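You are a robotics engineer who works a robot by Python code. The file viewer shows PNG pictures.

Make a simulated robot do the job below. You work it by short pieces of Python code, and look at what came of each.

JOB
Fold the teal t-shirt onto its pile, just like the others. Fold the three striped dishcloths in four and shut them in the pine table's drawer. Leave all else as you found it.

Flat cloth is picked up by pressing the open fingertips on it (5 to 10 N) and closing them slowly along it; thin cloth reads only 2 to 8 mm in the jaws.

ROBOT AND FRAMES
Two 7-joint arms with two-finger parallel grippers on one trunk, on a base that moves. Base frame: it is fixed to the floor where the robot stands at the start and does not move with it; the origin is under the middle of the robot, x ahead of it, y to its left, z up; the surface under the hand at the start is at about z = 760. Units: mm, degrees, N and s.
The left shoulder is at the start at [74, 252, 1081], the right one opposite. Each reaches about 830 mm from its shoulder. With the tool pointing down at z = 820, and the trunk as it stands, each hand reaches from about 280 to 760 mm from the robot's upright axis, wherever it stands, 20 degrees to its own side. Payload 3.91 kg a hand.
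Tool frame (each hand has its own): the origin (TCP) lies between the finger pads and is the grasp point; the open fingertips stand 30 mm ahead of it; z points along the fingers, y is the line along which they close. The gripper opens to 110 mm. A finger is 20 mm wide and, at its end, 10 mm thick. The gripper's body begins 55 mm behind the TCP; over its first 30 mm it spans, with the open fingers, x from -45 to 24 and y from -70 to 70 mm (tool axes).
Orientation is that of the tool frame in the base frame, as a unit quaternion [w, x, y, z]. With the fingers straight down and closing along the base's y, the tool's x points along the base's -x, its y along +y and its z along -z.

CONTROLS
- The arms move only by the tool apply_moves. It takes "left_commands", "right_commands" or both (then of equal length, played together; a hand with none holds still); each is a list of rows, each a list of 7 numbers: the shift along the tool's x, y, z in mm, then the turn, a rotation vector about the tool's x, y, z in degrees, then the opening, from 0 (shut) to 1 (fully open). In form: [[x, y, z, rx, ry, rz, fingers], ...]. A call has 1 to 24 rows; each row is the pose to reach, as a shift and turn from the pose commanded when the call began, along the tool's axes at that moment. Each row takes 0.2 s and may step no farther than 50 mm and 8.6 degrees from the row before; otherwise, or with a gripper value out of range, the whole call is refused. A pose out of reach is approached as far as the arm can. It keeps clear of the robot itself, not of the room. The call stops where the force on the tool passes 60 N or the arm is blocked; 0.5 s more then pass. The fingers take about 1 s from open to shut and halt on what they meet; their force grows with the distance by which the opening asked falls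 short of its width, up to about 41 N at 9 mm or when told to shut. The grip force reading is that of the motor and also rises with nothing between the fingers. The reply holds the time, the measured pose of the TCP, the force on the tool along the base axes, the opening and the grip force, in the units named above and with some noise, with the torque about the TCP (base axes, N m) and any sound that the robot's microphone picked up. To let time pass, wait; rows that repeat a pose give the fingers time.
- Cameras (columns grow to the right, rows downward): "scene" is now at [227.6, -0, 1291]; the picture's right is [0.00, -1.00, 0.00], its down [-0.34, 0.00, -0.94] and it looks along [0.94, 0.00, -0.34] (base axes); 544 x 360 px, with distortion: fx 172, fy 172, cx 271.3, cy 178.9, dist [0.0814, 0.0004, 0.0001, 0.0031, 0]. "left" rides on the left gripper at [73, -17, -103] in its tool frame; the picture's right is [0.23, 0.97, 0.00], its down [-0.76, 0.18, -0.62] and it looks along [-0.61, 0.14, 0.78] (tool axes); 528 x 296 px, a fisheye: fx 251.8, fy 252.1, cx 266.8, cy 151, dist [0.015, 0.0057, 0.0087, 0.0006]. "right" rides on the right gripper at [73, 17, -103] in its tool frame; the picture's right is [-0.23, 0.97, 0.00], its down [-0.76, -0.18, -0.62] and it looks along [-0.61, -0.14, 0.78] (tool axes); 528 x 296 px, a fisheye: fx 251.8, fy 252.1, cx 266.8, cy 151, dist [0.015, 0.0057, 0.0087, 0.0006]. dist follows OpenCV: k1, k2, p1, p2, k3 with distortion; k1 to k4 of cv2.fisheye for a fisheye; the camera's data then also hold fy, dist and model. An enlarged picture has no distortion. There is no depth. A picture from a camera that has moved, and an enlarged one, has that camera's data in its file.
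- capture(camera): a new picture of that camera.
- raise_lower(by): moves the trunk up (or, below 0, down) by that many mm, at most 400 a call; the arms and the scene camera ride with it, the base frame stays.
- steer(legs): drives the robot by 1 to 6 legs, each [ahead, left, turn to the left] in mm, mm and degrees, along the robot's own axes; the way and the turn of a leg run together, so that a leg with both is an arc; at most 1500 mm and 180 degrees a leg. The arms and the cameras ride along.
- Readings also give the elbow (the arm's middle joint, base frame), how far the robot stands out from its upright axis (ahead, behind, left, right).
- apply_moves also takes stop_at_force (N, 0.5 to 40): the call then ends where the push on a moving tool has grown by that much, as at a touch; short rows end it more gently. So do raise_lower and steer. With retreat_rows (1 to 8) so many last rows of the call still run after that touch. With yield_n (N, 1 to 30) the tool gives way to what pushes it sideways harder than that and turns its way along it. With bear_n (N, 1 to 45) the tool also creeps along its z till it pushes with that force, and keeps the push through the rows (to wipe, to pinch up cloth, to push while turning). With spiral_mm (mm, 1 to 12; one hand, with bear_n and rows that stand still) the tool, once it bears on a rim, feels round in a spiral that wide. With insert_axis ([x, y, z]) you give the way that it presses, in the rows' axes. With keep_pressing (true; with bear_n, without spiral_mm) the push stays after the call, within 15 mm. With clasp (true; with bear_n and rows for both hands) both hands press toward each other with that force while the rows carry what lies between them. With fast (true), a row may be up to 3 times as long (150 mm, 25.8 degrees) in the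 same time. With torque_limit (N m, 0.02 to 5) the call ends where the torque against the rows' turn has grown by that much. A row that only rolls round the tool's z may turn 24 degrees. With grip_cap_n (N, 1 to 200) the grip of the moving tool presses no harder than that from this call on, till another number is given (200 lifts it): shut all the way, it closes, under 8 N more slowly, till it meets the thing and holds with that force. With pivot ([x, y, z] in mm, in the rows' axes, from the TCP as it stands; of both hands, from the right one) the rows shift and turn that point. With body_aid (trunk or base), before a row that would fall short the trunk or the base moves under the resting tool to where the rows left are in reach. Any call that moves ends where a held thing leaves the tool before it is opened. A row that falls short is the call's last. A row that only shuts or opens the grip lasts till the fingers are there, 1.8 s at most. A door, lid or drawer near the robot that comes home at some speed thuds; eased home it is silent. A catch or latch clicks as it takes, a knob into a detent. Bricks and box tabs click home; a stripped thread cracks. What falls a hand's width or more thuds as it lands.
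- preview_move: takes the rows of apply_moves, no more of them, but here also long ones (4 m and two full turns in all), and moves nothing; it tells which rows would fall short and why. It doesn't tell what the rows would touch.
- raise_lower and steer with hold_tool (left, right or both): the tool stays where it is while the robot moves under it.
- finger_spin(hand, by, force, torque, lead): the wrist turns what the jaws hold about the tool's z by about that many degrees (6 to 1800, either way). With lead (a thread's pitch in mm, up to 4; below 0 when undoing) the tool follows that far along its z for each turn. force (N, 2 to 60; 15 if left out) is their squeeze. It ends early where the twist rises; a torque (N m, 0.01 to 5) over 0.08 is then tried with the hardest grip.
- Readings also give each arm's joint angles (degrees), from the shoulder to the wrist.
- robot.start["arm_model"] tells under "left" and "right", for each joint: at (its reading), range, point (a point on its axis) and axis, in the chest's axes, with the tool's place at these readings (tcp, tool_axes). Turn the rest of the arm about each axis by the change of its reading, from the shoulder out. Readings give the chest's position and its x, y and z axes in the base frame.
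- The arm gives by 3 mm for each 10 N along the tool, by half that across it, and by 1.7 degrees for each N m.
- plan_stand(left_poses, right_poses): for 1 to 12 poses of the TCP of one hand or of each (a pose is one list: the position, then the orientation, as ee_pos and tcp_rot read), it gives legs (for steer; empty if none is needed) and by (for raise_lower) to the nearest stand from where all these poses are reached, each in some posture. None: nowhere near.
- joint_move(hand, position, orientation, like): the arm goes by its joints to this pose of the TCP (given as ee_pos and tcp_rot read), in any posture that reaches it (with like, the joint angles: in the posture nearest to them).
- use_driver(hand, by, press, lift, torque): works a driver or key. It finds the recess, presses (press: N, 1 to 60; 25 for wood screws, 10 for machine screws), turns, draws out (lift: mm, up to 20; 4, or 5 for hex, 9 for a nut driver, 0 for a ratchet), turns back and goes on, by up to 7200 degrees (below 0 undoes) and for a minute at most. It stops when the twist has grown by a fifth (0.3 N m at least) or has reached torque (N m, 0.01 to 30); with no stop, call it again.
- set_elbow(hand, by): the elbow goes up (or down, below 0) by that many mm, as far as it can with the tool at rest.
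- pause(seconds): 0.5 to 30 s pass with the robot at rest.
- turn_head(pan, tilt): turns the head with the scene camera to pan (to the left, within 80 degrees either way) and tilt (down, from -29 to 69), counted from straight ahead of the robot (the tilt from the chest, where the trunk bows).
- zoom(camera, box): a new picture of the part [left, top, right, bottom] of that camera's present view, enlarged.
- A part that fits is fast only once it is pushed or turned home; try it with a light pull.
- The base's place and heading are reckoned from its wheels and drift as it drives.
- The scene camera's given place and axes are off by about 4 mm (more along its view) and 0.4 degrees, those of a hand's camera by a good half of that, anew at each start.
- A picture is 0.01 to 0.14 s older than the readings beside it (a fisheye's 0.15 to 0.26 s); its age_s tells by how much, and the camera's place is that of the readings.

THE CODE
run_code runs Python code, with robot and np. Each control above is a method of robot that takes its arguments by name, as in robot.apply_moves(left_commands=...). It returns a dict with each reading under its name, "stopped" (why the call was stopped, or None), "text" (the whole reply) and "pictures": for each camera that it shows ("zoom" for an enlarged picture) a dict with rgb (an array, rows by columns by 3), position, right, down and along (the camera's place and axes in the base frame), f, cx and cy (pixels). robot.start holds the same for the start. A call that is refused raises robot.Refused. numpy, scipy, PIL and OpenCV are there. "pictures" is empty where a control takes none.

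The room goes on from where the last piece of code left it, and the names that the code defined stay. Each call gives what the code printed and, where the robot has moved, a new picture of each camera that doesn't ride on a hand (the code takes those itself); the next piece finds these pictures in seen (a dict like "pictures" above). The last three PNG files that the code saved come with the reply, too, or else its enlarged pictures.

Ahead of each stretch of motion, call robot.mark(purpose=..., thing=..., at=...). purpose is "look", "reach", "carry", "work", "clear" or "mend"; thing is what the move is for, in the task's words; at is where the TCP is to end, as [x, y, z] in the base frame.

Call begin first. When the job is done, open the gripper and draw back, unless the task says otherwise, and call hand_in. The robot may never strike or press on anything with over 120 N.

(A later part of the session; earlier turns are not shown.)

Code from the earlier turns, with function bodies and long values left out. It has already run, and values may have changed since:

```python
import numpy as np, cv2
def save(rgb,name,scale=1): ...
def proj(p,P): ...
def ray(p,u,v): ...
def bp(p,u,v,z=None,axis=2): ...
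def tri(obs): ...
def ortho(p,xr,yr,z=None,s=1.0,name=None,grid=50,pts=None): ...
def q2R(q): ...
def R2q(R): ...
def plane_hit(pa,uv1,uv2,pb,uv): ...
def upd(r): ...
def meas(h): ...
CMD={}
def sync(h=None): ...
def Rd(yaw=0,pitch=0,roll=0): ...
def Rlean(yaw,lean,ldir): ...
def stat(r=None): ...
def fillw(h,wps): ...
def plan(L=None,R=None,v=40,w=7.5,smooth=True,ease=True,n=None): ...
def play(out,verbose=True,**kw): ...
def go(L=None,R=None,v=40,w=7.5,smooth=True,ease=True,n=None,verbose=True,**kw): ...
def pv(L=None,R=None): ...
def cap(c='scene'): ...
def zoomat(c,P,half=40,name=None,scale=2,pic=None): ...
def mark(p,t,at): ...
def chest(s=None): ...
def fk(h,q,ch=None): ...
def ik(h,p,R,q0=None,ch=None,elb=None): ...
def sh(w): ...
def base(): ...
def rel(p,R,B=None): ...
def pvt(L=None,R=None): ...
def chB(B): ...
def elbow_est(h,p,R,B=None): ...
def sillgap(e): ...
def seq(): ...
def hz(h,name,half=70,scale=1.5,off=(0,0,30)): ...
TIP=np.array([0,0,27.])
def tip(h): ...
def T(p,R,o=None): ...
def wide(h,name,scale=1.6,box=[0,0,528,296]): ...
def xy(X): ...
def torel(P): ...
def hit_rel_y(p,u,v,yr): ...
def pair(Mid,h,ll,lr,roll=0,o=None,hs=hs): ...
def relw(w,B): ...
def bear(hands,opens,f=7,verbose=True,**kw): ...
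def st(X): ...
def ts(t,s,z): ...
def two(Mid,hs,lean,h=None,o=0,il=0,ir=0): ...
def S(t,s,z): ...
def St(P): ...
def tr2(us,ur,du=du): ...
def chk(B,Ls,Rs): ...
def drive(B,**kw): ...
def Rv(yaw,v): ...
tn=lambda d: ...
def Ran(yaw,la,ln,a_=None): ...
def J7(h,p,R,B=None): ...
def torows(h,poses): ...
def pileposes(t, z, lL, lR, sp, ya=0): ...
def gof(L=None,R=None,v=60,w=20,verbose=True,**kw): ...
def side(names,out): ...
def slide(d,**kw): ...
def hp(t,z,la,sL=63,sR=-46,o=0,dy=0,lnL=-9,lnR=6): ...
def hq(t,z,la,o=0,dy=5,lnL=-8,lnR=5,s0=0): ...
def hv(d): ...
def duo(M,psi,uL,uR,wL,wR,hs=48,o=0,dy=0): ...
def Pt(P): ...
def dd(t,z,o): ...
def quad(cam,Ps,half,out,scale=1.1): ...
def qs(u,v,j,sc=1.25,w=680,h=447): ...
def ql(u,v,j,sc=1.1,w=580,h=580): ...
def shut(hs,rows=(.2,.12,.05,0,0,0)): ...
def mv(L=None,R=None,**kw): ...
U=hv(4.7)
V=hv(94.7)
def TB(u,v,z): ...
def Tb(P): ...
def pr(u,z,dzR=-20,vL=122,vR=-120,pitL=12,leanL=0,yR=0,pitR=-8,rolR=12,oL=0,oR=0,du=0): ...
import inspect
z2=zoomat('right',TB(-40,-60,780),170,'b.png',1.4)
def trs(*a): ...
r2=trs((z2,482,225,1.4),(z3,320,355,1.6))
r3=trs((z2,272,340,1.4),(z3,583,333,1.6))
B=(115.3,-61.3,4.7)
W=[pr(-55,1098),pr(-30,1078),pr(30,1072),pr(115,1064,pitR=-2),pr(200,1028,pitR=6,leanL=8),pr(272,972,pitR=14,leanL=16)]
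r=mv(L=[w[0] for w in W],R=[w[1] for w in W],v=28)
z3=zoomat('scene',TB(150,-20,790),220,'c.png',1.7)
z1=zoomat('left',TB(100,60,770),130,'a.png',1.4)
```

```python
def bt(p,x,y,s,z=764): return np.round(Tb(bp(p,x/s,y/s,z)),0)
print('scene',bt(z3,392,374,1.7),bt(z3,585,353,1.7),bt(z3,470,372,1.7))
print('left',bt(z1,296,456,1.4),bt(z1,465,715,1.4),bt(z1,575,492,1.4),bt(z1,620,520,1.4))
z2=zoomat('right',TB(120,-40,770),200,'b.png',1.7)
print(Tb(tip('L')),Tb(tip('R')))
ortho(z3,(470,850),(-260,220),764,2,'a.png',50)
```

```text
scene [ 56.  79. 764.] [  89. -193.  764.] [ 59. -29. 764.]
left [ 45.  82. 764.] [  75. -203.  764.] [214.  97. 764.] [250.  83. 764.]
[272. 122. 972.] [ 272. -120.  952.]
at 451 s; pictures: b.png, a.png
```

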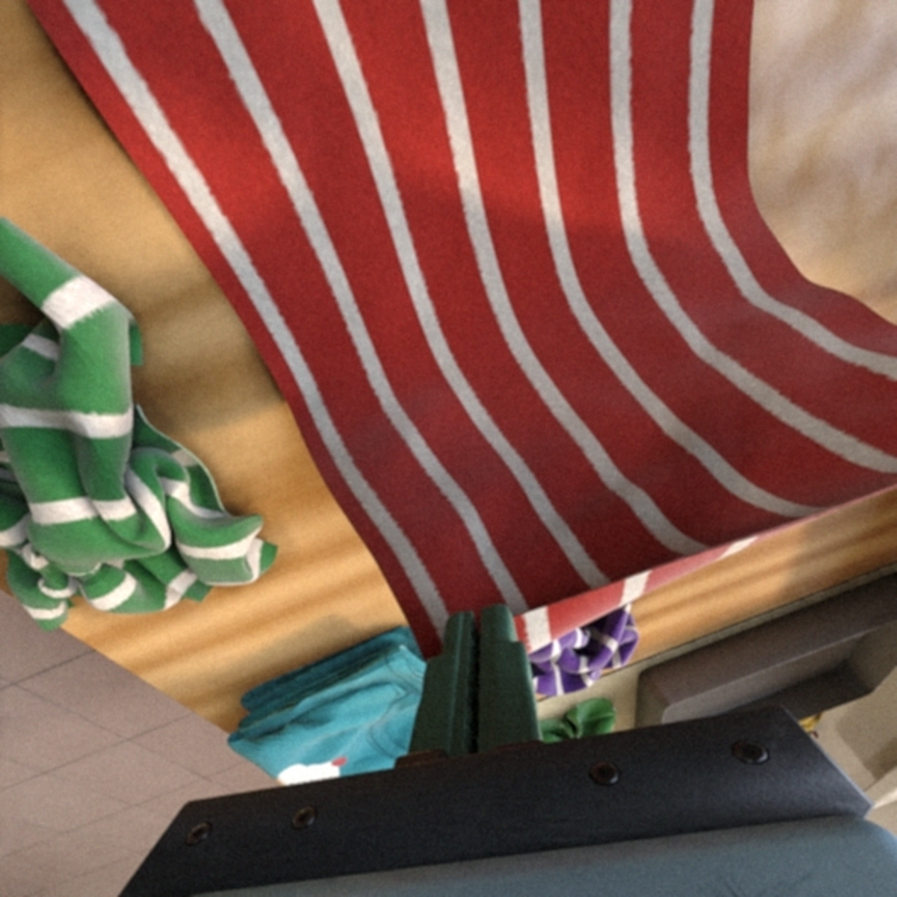

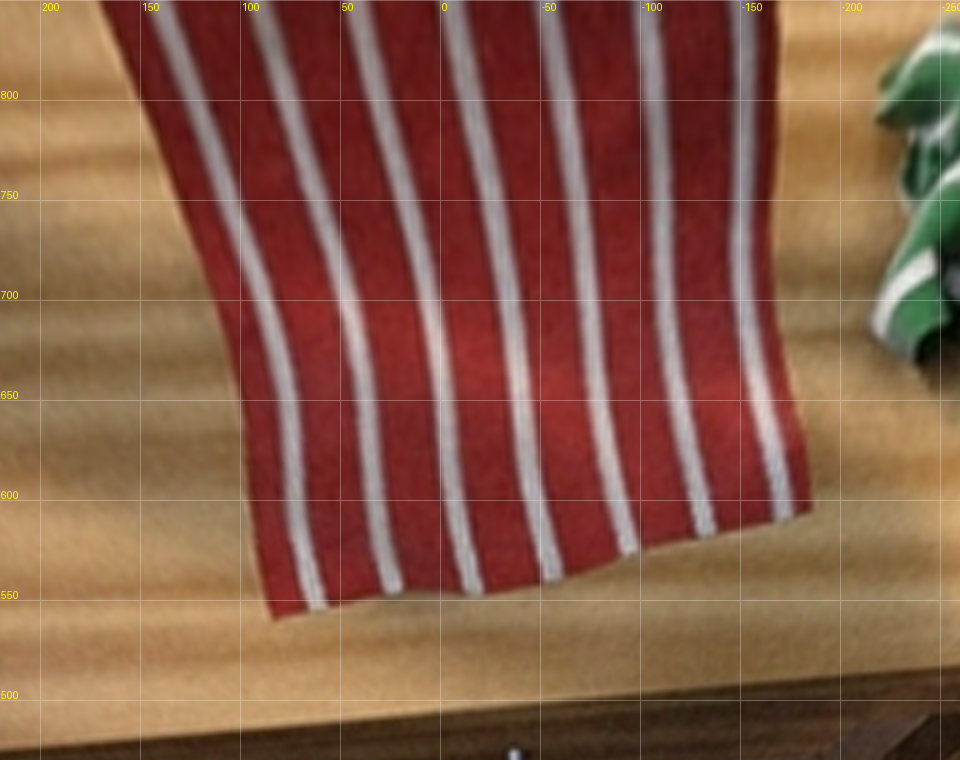

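```python
def pq(uL,vL,zL,uR,vR,zR,leanL,pitR,pitL=10,rolR=8,yL=-80,yR=8,oL=0,oR=0):
    return T(TB(uL,vL,zL),Rd(yL,pitL,leanL),oL),T(TB(uR,vR,zR),Rd(yR,pitR,rolR),oR)
W=[pq(245,112,962,258,-126,944,16,14,yL=-83,yR=3),pq(190,100,935,215,-137,920,18,16),pq(125,88,878,158,-148,868,22,20),pq(78,82,812,112,-153,806,26,24)]
for w in W: chk(B,[w[0]],[w[1]])
mark('work','red striped dishcloth',W[-1][0][0])
r=mv(L=[w[0] for w in W],R=[w[1] for w in W],v=26)
z3=zoomat('scene',TB(140,-40,780),190,'c.png',1.7)
z1=zoomat('left',TB(110,70,775),120,'a.png',1.5)
z2=zoomat('right',TB(110,-130,775),120,'b.png',1.5)
```

```text
(115.3, -61.3, 4.7) L d504 w(563,176) sg177 | R d532 w(585,-124)
(115.3, -61.3, 4.7) L d441 w(499,160) sg156 | R d480 w(537,-140)
(115.3, -61.3, 4.7) L d365 w(420,146) sg120 | R d407 w(466,-152)
(115.3, -61.3, 4.7) L d321 w(360,137) sg79 | R d357 w(406,-158)
L [548.9  89.6 836.9] z [ 0.46 -0.08 -0.89] y [0.87 0.23 0.43] F [-0.1, 0.5, 0.2] gap 1.5 41.6 elb [419.1, 408.1, 1048.0] J [113, 40, -99, 130, 48, -78, 14]
R [ 604.  -147.9  830.6] z [ 0.37  0.19 -0.91] y [-0.19  0.97  0.13] F [0.1, 0.5, 0.0] gap 2.1 34.6 elb [483.9, -487.1, 1037.0] J [109, 42, -94, 123, -125, 72, -98]
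t 453.9 base [115.1, -61.3, 4.7] out [500.0, 310.0, 510.0, 520.0] trunk [-352.0, 163.0] chest [169.0, -57.9, 1098.9] head [0.0, 51.9]
at 454 s; pictures: scene, c.png, a.png, b.png
```

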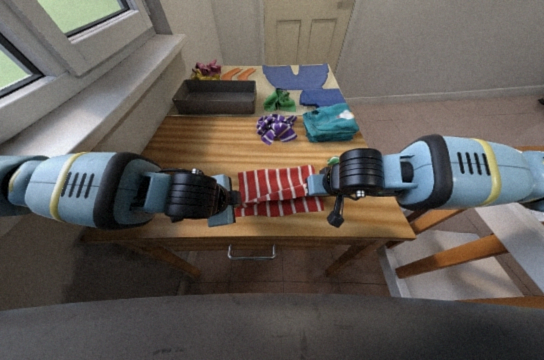

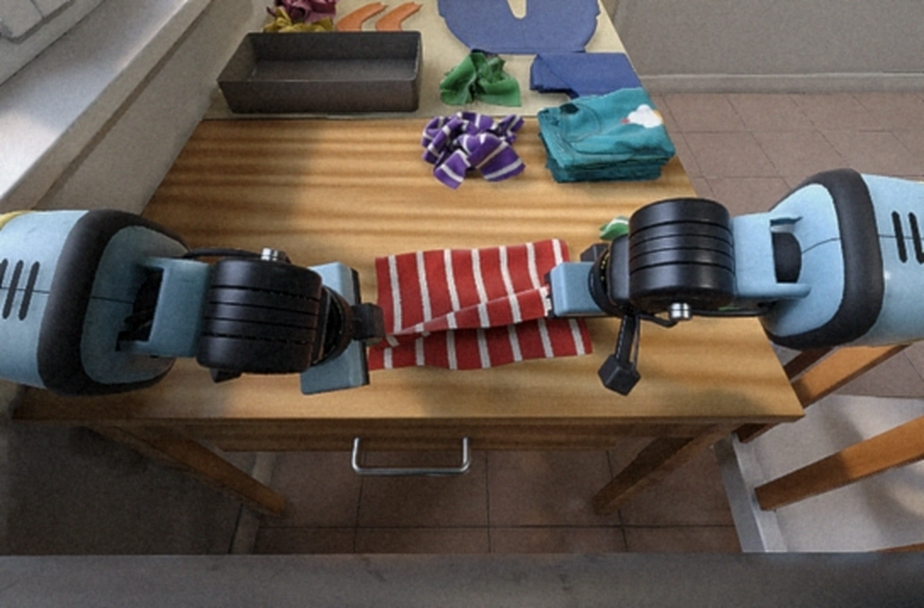

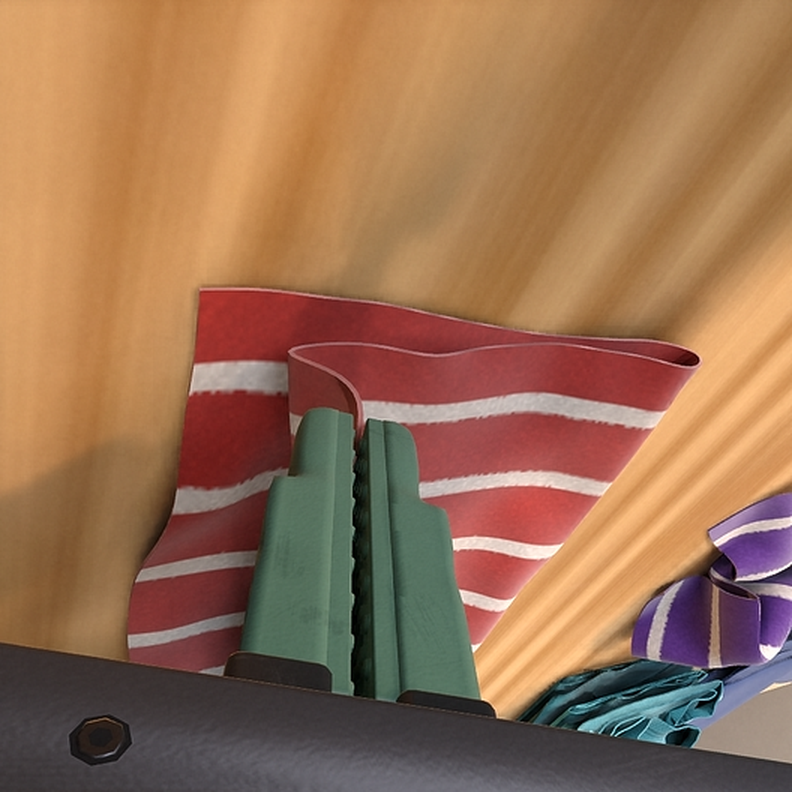

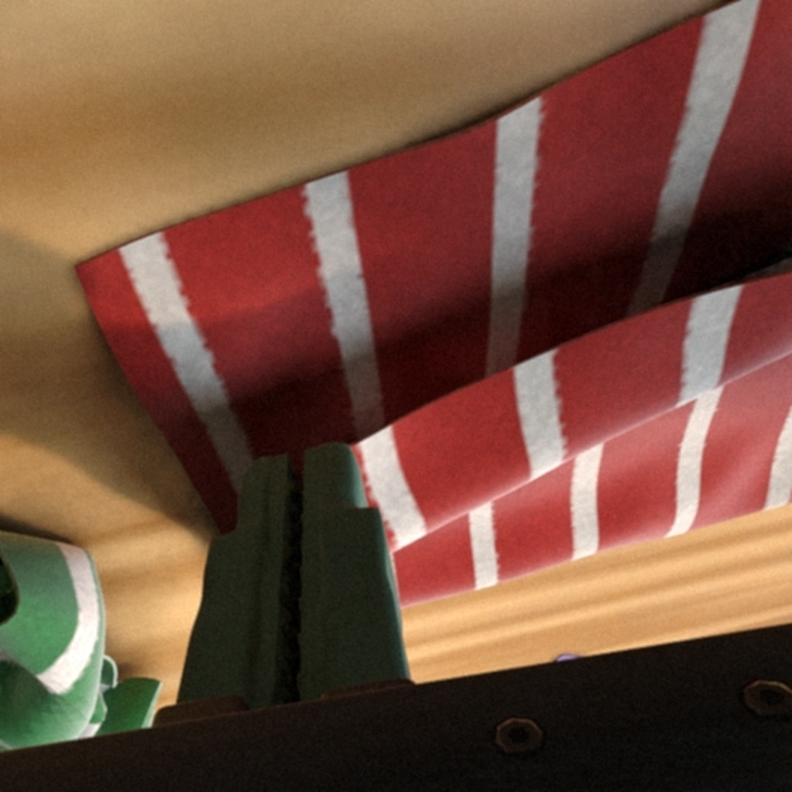

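```python
print('left',bt(z1,200,288,1.5),bt(z1,700,362,1.5,768),bt(z1,289,352,1.5,778),bt(z1,358,430,1.5,812))
print('right',bt(z2,76,266,1.5),bt(z2,400,605,1.5,770),bt(z2,357,443,1.5,808))
print('scene',bt(z3,368,368,1.7),bt(z3,592,354,1.7),bt(z3,376,257,1.7,768),bt(z3,564,239,1.7,768))
print(Tb(tip('L')),Tb(tip('R')))
```

```text
left [ 54.  88. 764.] [247.  94. 768.] [ 74.  83. 778.] [ 76.  88. 812.]
right [  75. -189.  764.] [ 250. -120.  770.] [  97. -142.  808.]
scene [ 63.  82. 764.] [  83. -194.  764.] [237.  92. 768.] [ 273. -186.  768.]
[ 78.  82. 812.] [ 112. -153.  806.]
at 454 s; pictures: none, as the robot has not moved
```

```python
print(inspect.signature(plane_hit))
def hitv(p,x,y,s,v):
    o=np.array(p['position'],float);d=ray(p,x/s,y/s)
    d=d[1] if isinstance(d,tuple) else d
    t=(v-Tb(o)[1])/np.dot(d,V);return Tb(o+t*d)
print(Tb(np.array(z1['position'])))
low=[(200,288),(290,291),(380,303),(450,322),(520,335),(600,339),(660,339),(690,348),(700,362)]
top=[(700,362),(680,366),(640,356),(580,344),(520,344),(440,353),(380,346),(330,343),(289,352),(310,362),(345,380),(358,410),(358,430)]
for v in (85,90,95):
    A=np.array([hitv(z1,x,y,1.5,v) for x,y in top]);print(v,A[:,[0,2]].round().tolist(),np.linalg.norm(np.diff(A,axis=0),axis=1).sum().round())
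print([bt(z1,x,y,1.5,765)[:2].tolist() for x,y in low])
print([bt(z1,x,y,1.5,770)[:2].tolist() for x,y in top[:9]])
z4=zoomat('scene',TB(140,70,780),110,'a.png',1.7)
z5=zoomat('scene',TB(170,-150,780),110,'b.png',1.7)
```

```text
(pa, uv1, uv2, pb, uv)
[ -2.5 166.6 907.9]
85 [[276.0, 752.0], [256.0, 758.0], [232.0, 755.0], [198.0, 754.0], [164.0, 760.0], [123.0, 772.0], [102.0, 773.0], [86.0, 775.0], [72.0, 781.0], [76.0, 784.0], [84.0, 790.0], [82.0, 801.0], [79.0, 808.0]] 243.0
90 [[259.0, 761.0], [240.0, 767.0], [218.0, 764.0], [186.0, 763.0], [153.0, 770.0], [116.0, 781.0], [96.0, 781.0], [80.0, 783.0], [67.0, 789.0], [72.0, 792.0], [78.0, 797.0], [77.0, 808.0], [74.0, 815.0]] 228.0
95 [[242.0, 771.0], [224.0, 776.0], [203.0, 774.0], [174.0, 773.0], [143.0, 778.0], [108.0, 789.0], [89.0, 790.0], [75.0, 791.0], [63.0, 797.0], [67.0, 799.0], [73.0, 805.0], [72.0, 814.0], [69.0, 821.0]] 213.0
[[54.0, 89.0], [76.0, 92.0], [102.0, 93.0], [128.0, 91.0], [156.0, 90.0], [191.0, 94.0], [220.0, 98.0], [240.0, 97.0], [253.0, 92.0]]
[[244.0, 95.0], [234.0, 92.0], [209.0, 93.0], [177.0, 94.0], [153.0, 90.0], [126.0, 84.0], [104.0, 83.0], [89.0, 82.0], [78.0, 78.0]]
at 454 s; pictures: a.png, b.png
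```

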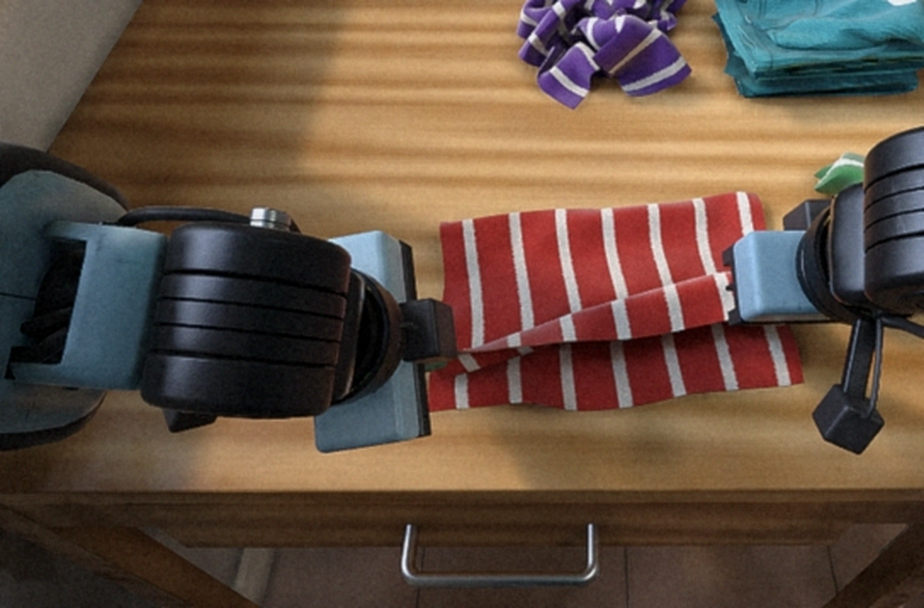

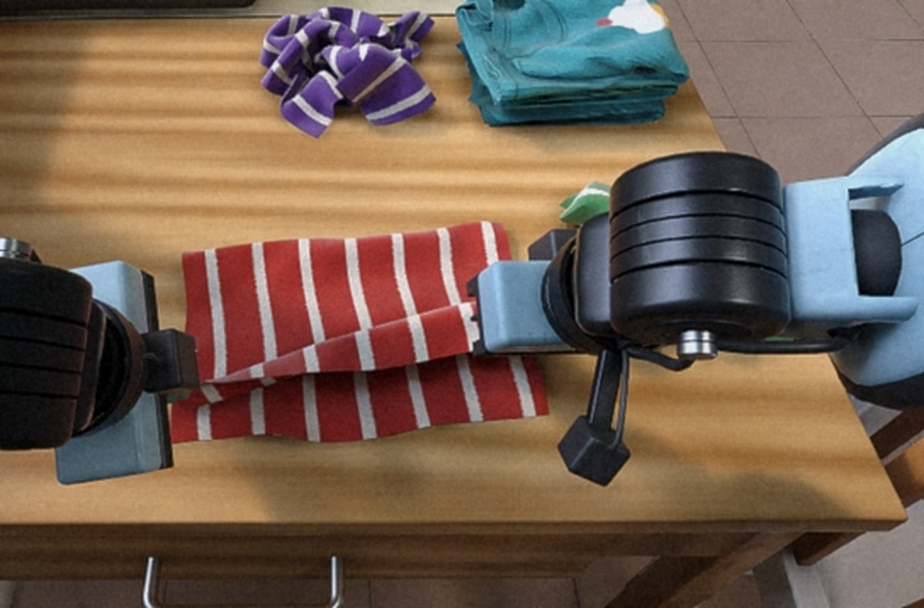

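```python
W=[pq(60,83,802,104,-154,797,25,26),pq(50,83,786,100,-154,782,22,26)]
for w in W: chk(B,[w[0]],[w[1]])
mark('work','red striped dishcloth',W[-1][0][0])
r=mv(L=[w[0] for w in W],R=[w[1] for w in W],v=12)
z3=zoomat('scene',TB(140,-40,780),190,'c.png',1.7)
z1=zoomat('left',TB(110,70,775),120,'a.png',1.5)
z2=zoomat('right',TB(110,-150,775),100,'b.png',1.5)
```

```text
(115.3, -61.3, 4.7) L d311 w(345,139) sg74 | R d347 w(391,-159)
(115.3, -61.3, 4.7) L d314 w(345,141) sg67 | R d348 w(387,-159)
L [523.4  88.3 811.4] z [ 0.4  -0.09 -0.91] y [0.9  0.23 0.37] F [0.2, -0.5, 0.4] gap 1.5 41.0 elb [416.0, 408.9, 1037.0] J [111, 40, -101, 132, 48, -76, 15]
R [ 591.3 -149.8  806.2] z [ 0.41  0.2  -0.89] y [-0.2   0.97  0.13] F [-0.3, 1.5, -0.2] gap 2.1 35.0 elb [480.0, -490.2, 1024.0] J [107, 42, -97, 125, -132, 71, -95]
t 455.3 base [115.1, -61.3, 4.7] out [490.0, 310.0, 510.0, 520.0] trunk [-352.0, 163.0] chest [169.1, -58.0, 1098.5] head [0.0, 51.9]
at 455 s; pictures: scene, c.png, a.png, b.png
```

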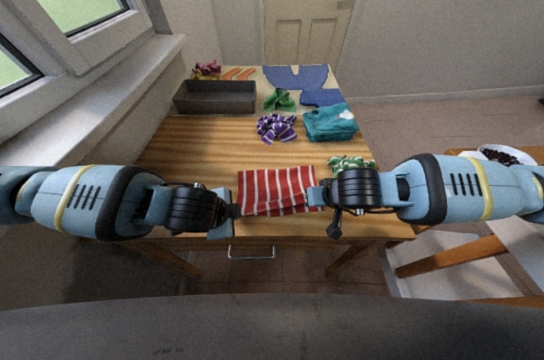

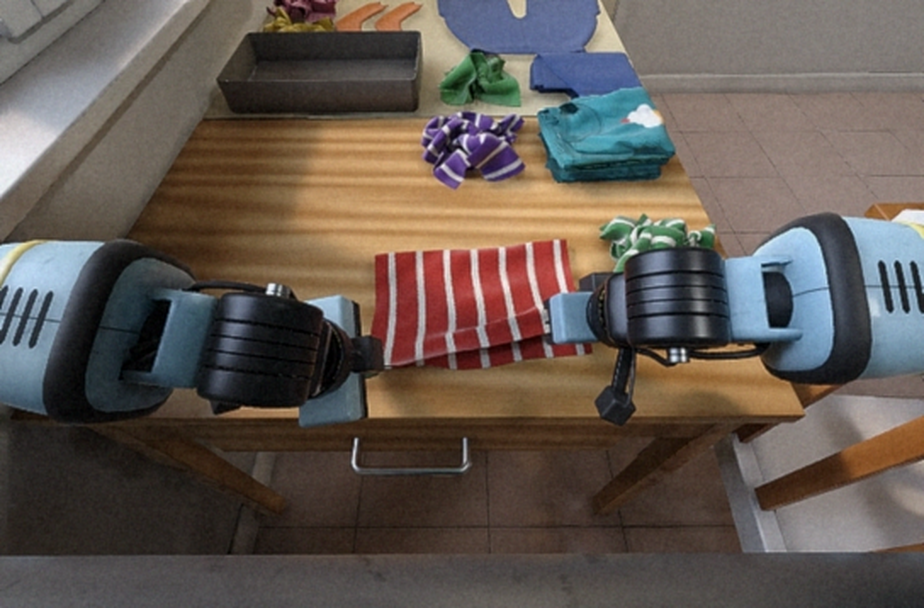

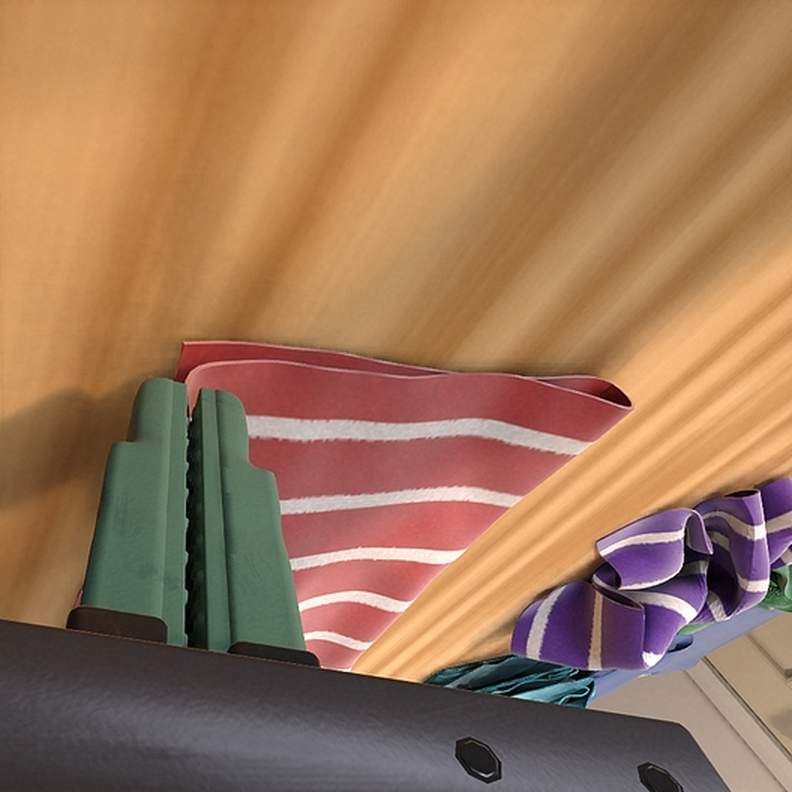

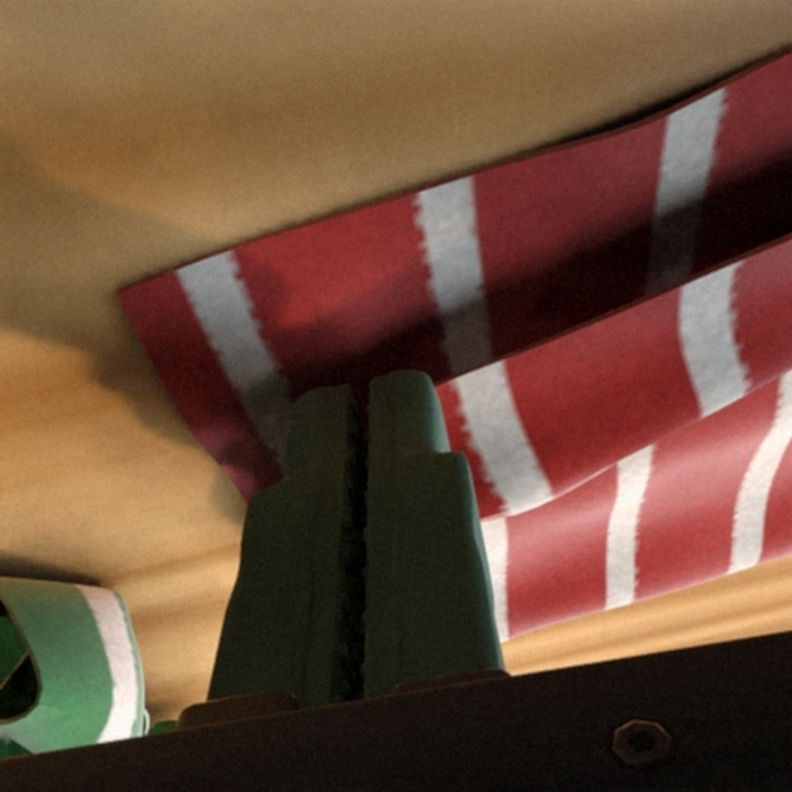

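```python
W=[pq(49,84,786,86,-154,780,22,26),pq(47,85,786,80,-154,778,22,26)]
mark('work','red striped dishcloth',W[-1][1][0])
r=mv(L=[w[0] for w in W],R=[w[1] for w in W],v=12,verbose=False)
z2=zoomat('right',TB(100,-150,775),90,'b.png',1.2)
W=[pq(45,85,787,79,-154,779,22,26,oL=.06,oR=.08),pq(41,85,790,78,-154,781,22,26,oL=.13,oR=.17),pq(34,85,797,75,-154,788,21,25,oL=.18,oR=.26),pq(30,85,815,72,-154,806,18,22,oL=.22,oR=.32),pq(34,80,845,80,-150,840,12,16,oL=.28,oR=.36)]
mark('clear','red striped dishcloth',W[-1][1][0])
r=play({'L':[w[0] for w in W],'R':[w[1] for w in W]})
z3=zoomat('scene',TB(140,-40,780),190,'c.png',1.7)
z1=zoomat('left',TB(110,70,775),120,'a.png',1.4)
z2=zoomat('right',TB(110,-150,775),110,'b.png',1.4)
```

```text
L [511.7  86.  871.9] z [ 0.23 -0.14 -0.96] y [0.96 0.2  0.2 ] F [-0.3, -0.1, -0.1] gap 30.6 0.1 elb [414.9, 416.1, 1072.0] J [117, 41, -93, 132, 71, -78, 8]
R [ 575.7 -147.6  866.1] z [ 0.25  0.18 -0.95] y [-0.17  0.98  0.13] F [0.0, -0.1, -0.1] gap 39.3 0.0 elb [487.8, -487.1, 1058.0] J [114, 42, -90, 125, -111, 78, -99]
t 458.0 base [115.1, -61.3, 4.7] out [480.0, 310.0, 510.0, 520.0] trunk [-352.0, 163.0] chest [169.1, -57.9, 1098.4] head [0.0, 51.9]
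at 458 s; pictures: scene, c.png, a.png, b.png
```

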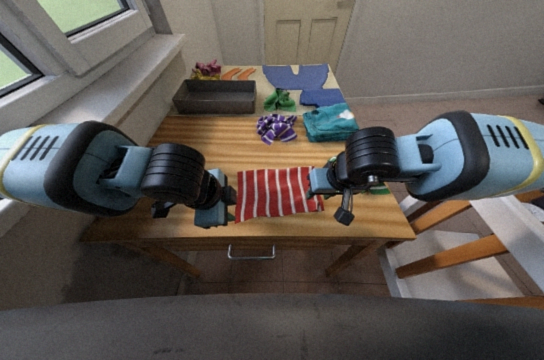

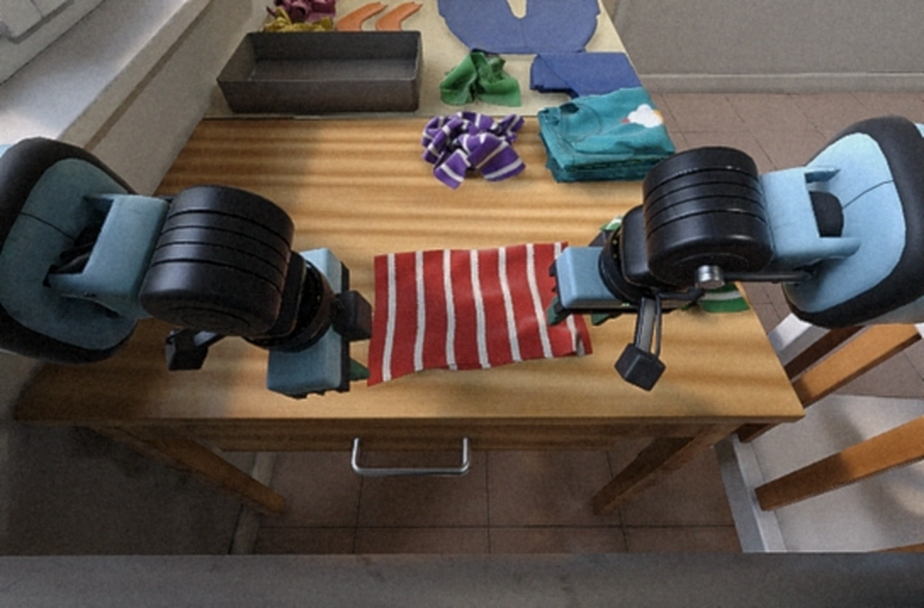

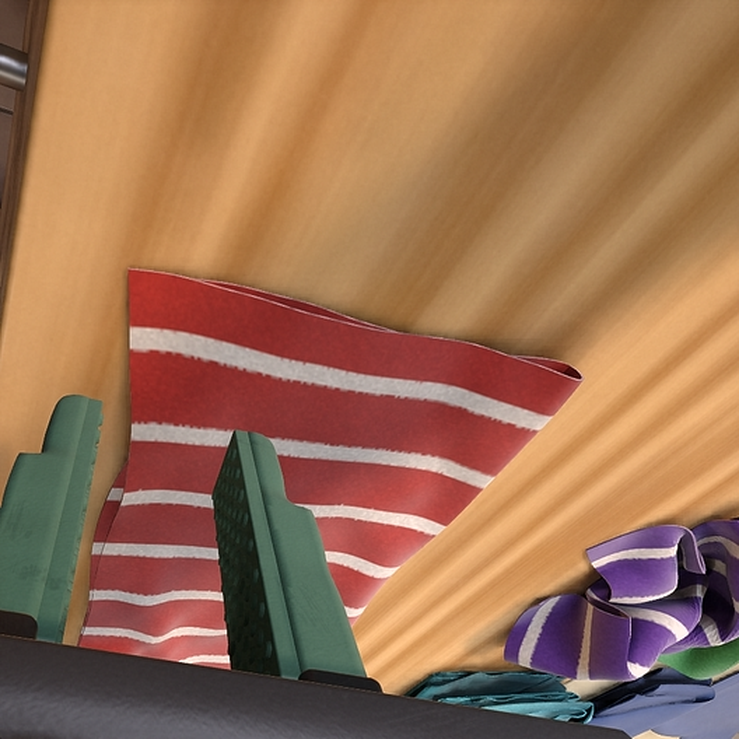

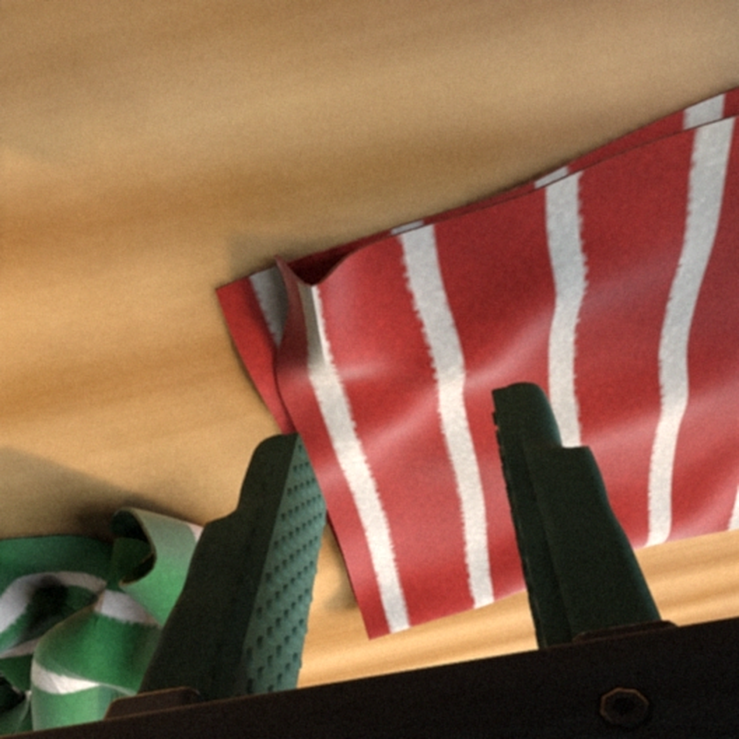

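```python
print('left',bt(z1,128,268,1.4,766),bt(z1,582,378,1.4,768))
print('right',bt(z2,217,289,1.4),bt(z2,369,639,1.4,768),bt(z2,277,258,1.4,768),bt(z2,400,229,1.4,765))
print('scene',bt(z3,367,386,1.7),bt(z3,592,354,1.7),bt(z3,374,256,1.7,768),bt(z3,566,243,1.7,768))
for B in [(115,-61,4.7),(160,-57,4.7),(190,-55,4.7)]:
    print('opt1 pinch');chk(B,[T(TB(108,-176,768),Rd(-82,0,0))],[T(TB(238,-168,765),Rd(-82,0,-15))])
    print('opt1 land');chk(B,[T(TB(88,80,780),Rd(-82,0,12))],[T(TB(215,84,778),Rd(-82,0,-12))])
print(Rd(-82,0,12).apply([0,0,1]),Rd(-82,10,0).apply([0,0,1]),Rd(-82,0,0).apply([1,0,0]))
```

```text
left [ 32.  87. 766.] [244.  96. 768.]
right [  78. -189.  764.] [ 272. -181.  768.] [  71. -170.  768.] [  73. -136.  765.]
scene [ 40.  80. 764.] [  83. -194.  764.] [238.  95. 768.] [ 264. -187.  768.]
opt1 pinch
(115, -61, 4.7) L d585 w(488,-146) sg332 | R d624 w(674,-135)
opt1 land
(115, -61, 4.7) L d392 w(423,107) sg91 | R d685 w(640,117)
opt1 pinch
(160, -57, 4.7) L d554 w(443,-146) sg318 | R d580 w(629,-135)
opt1 land
(160, -57, 4.7) L d352 w(378,107) sg87 | R d647 w(595,116)
opt1 pinch
(190, -55, 4.7) L d534 w(412,-146) sg314 | R d552 w(599,-135)
opt1 land
(190, -55, 4.7) L d326 w(347,108) sg86 | R d624 w(565,117)
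[ 0.20588831  0.02893571 -0.9781476 ] [ 0.02416716 -0.17195825 -0.98480775] [-0.1391731   0.99026807  0.        ]
at 458 s; pictures: none, as the robot has not moved
```

```python
cl=cap('left');cr=cap('right')
save(cl['rgb'],'a.png',2);save(cr['rgb'],'b.png',2)
zh=zoomat('scene',[455,30,690],130,'c.png',1.6)
for P in [(-200,-80,0),(-500,-80,0),(-500,200,0),(-500,-400,0),(-800,-80,0)]:
    print(P,np.round(np.array(proj(cl,np.array(P,float)))*2),np.round(np.array(proj(cr,np.array(P,float)))*2))
```

```text
(-200, -80, 0) [ 54. -86.] [-20000. -20000.]
(-500, -80, 0) [-73. -97.] [-20000. -20000.]
(-500, 200, 0) [ -91. -265.] [-20000. -20000.]
(-500, -400, 0) [-45.  55.] [-20000. -20000.]
(-800, -80, 0) [-185. -102.] [-20000. -20000.]
at 458 s; pictures: a.png, b.png, c.png
```

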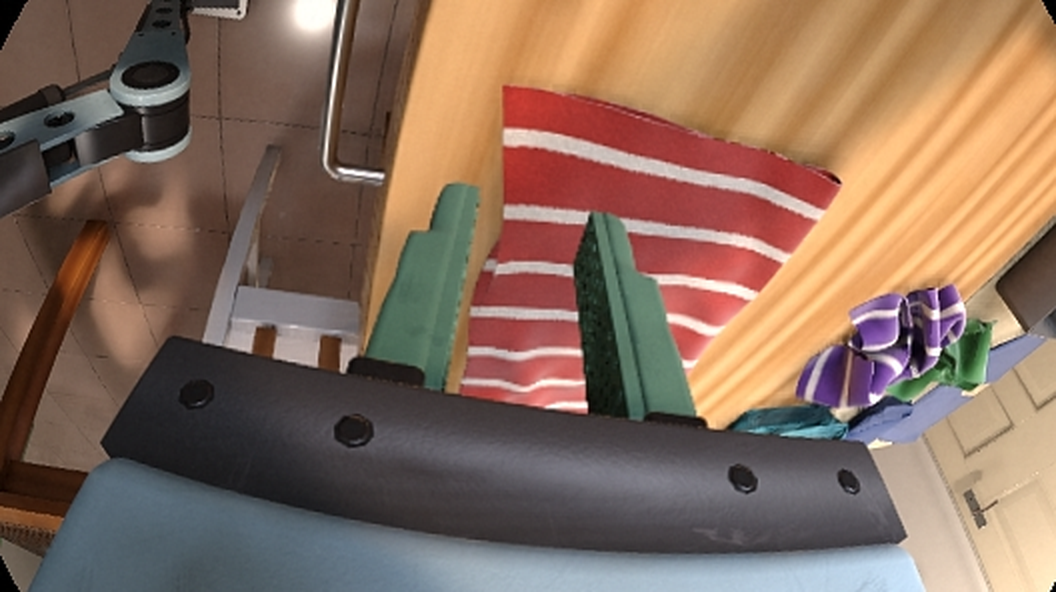

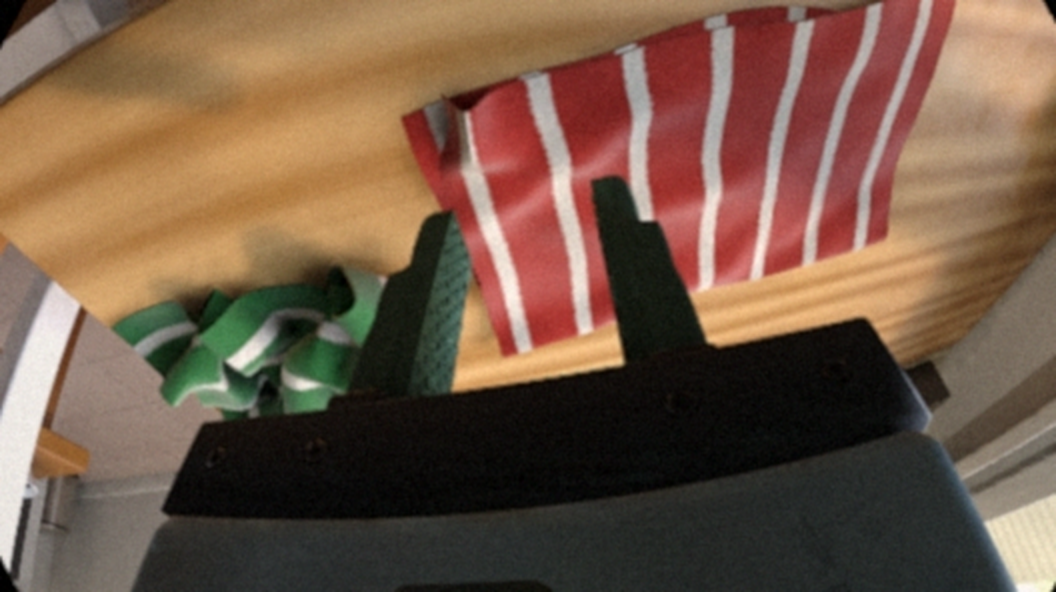

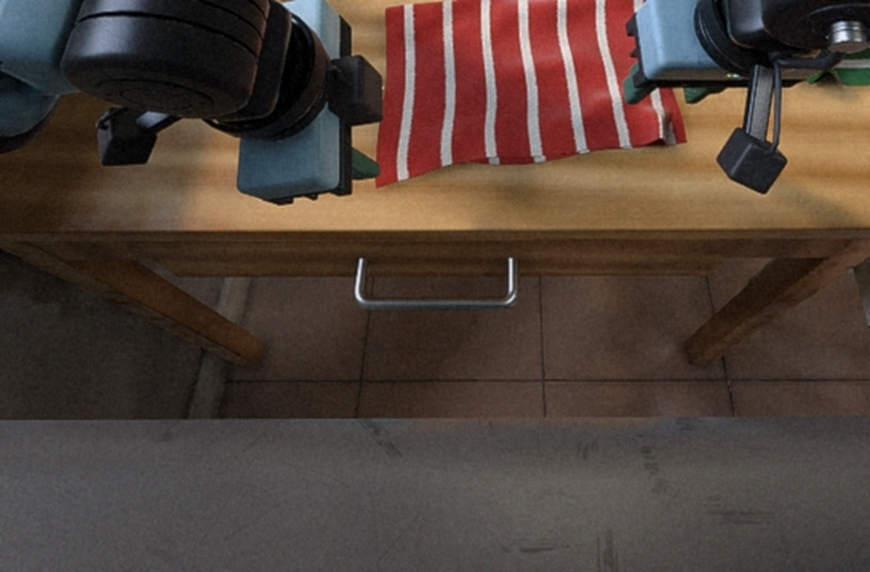

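```python
za=wide('L','a.png',1.6,box=[0,0,220,296])
zb=wide('R','b.png',1.6)
print(np.round(bp(cl,100/2,225/2,0)))
zl=zoomat('left',[455,30,690],110,'c.png',1.5)
```

```text
[-168. -855.    0.]
at 458 s; pictures: a.png, b.png, c.png
```

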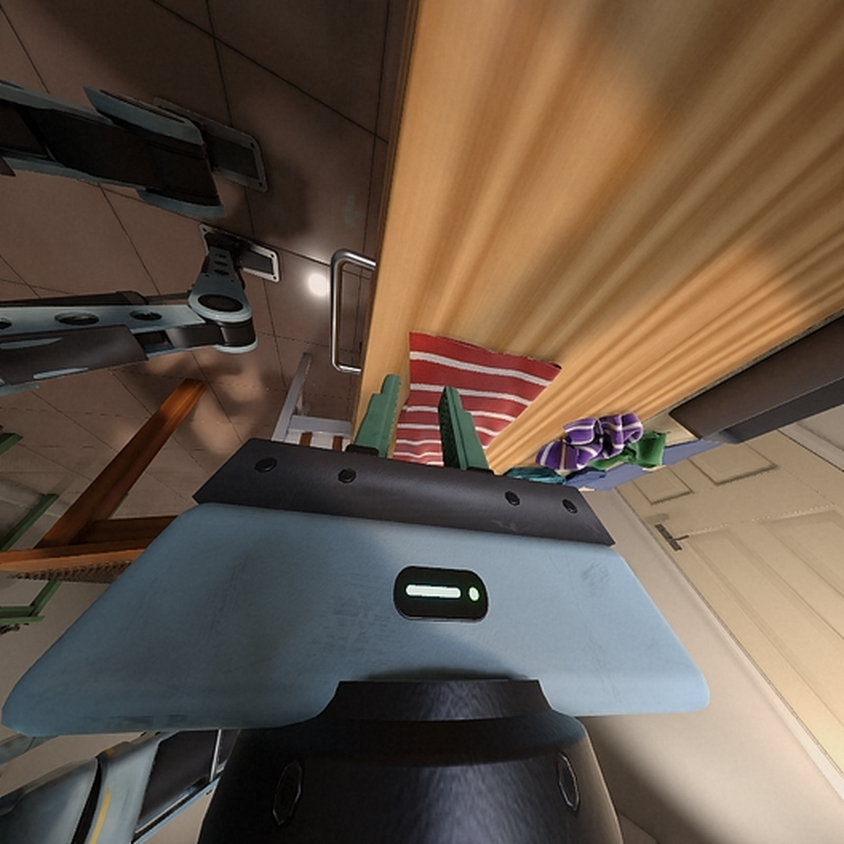

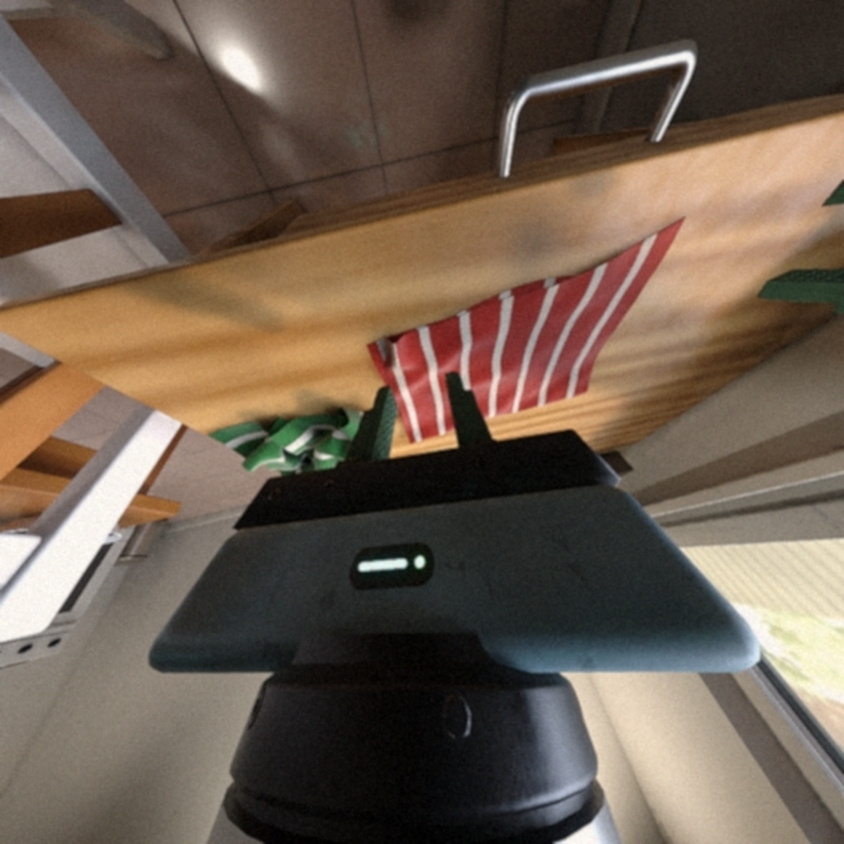

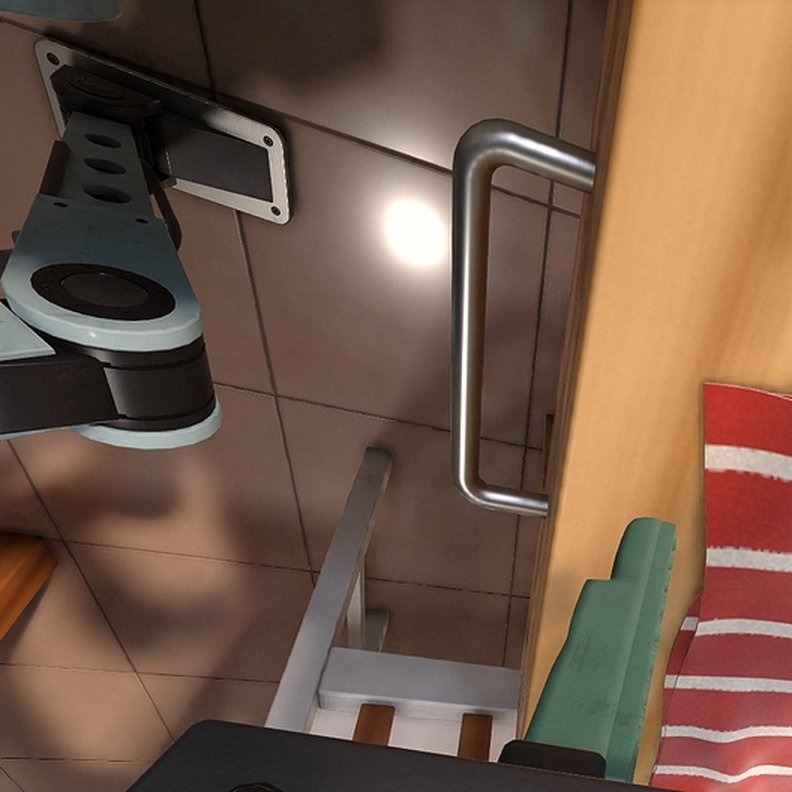

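```python
a=trs((zl,472,138,1.5),(zb,690,47,1.6),(zh,359,304,1.6));b=trs((zl,465,497,1.5),(zb,515,96,1.6),(zh,513,304,1.6))
print(a,b,Tb(a[0]),Tb(b[0]))
a2=trs((zl,472,138,1.5),(zb,690,47,1.6));b2=trs((zl,465,497,1.5),(zb,515,96,1.6));print(Tb(a2[0]),Tb(b2[0]),a2[1],b2[1])
c=trs((zl,594,172,1.5),(zb,655,141,1.6));d=trs((zl,548,506,1.5),(zb,505,175,1.6));print(Tb(c[0]),Tb(d[0]),c[1],d[1])
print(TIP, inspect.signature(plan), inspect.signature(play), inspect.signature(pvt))
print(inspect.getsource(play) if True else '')
```

```text
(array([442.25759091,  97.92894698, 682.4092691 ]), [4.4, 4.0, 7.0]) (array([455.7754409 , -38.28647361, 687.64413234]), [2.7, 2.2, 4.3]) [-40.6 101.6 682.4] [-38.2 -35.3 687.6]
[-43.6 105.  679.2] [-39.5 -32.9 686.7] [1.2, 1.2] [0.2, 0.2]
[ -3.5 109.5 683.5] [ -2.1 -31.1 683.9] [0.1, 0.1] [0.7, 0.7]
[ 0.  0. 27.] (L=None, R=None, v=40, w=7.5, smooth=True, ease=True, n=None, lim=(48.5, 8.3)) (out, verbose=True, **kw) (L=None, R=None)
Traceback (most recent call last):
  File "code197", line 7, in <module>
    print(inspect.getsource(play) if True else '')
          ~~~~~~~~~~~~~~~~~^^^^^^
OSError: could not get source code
at 458 s; pictures: none, as the robot has not moved
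```

```python
RH=Rd(-85.3,0,50);zH=RH.apply([0,0,1]);print(zH)
BAR=TB(-41,40,684)
B=(-130,-81.4,4.7)
for D in (0,130,260,300): chk(B,[T(BAR+14*zH-D*U,RH)],[])
mark('reach',"pine table's drawer",BAR-70*zH)
r=slide(-245*U)
Wl=[T(TB(-165,60,790),Rd(-84,3,32),.30),T(BAR-45*zH,RH,.31)]
print(pvt(L=Wl+[T(BAR+14*zH,RH,.3),T(BAR+14*zH-130*U,RH,0),T(BAR+14*zH-260*U,RH,0),T(BAR+14*zH-300*U,RH,0)]))
r=mv(L=Wl,v=34)
zl=zoomat('left',BAR,100,'a.png',1.5)
zh=zoomat('scene',BAR,160,'c.png',1.6)
zr=zoomat('right',BAR,120,'b.png',1.4)
```

```text
[ 0.76346853  0.06276854 -0.64278761]
(-130, -81.4, 4.7) L d486 w(429,70) sg117
(-130, -81.4, 4.7) L d400 w(299,70) sg110
(-130, -81.4, 4.7) L d342 w(169,70) sg181
(-130, -81.4, 4.7) L d333 w(129,70) sg227
L [266.5  65.3 871.9] z [ 0.24 -0.14 -0.96] y [0.96 0.2  0.21] F [-0.1, 0.6, 0.0] gap 30.6 0.0 elb [170.0, 395.0, 1071.0] J [117, 41, -93, 132, 71, -78, 8]
R [ 330.5 -168.   866.5] z [ 0.25  0.18 -0.95] y [-0.17  0.98  0.13] F [-0.1, 0.2, 0.0] gap 39.3 0.0 elb [243.2, -508.0, 1057.9] J [114, 42, -90, 125, -111, 78, -99]
t 460.1 base [-131.0, -81.9, 5.0] out [480.0, 310.0, 510.0, 520.0] trunk [-352.0, 162.0] chest [-76.0, -78.7, 1098.6] head [0.0, 51.9]
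every row is in reach
L [392.1  31.8 729.8] z [ 0.76  0.06 -0.64] y [0.64 0.05 0.77] F [-0.5, 0.6, 0.3] gap 33.6 0.0 elb [211.9, 297.1, 982.0] J [103, 21, -113, 106, 12, -77, 19]
R [ 330.6 -167.8  866.2] z [ 0.25  0.18 -0.95] y [-0.17  0.98  0.13] F [-0.1, 0.3, -0.3] gap 39.3 0.1 elb [243.1, -506.8, 1058.1] J [114, 42, -90, 125, -111, 78, -99]
t 462.2 base [-131.3, -81.9, 5.0] out [570.0, 310.0, 420.0, 520.0] trunk [-352.0, 162.0] chest [-75.8, -78.6, 1098.7] head [0.0, 51.9]
at 462 s; pictures: scene, a.png, c.png, b.png
```

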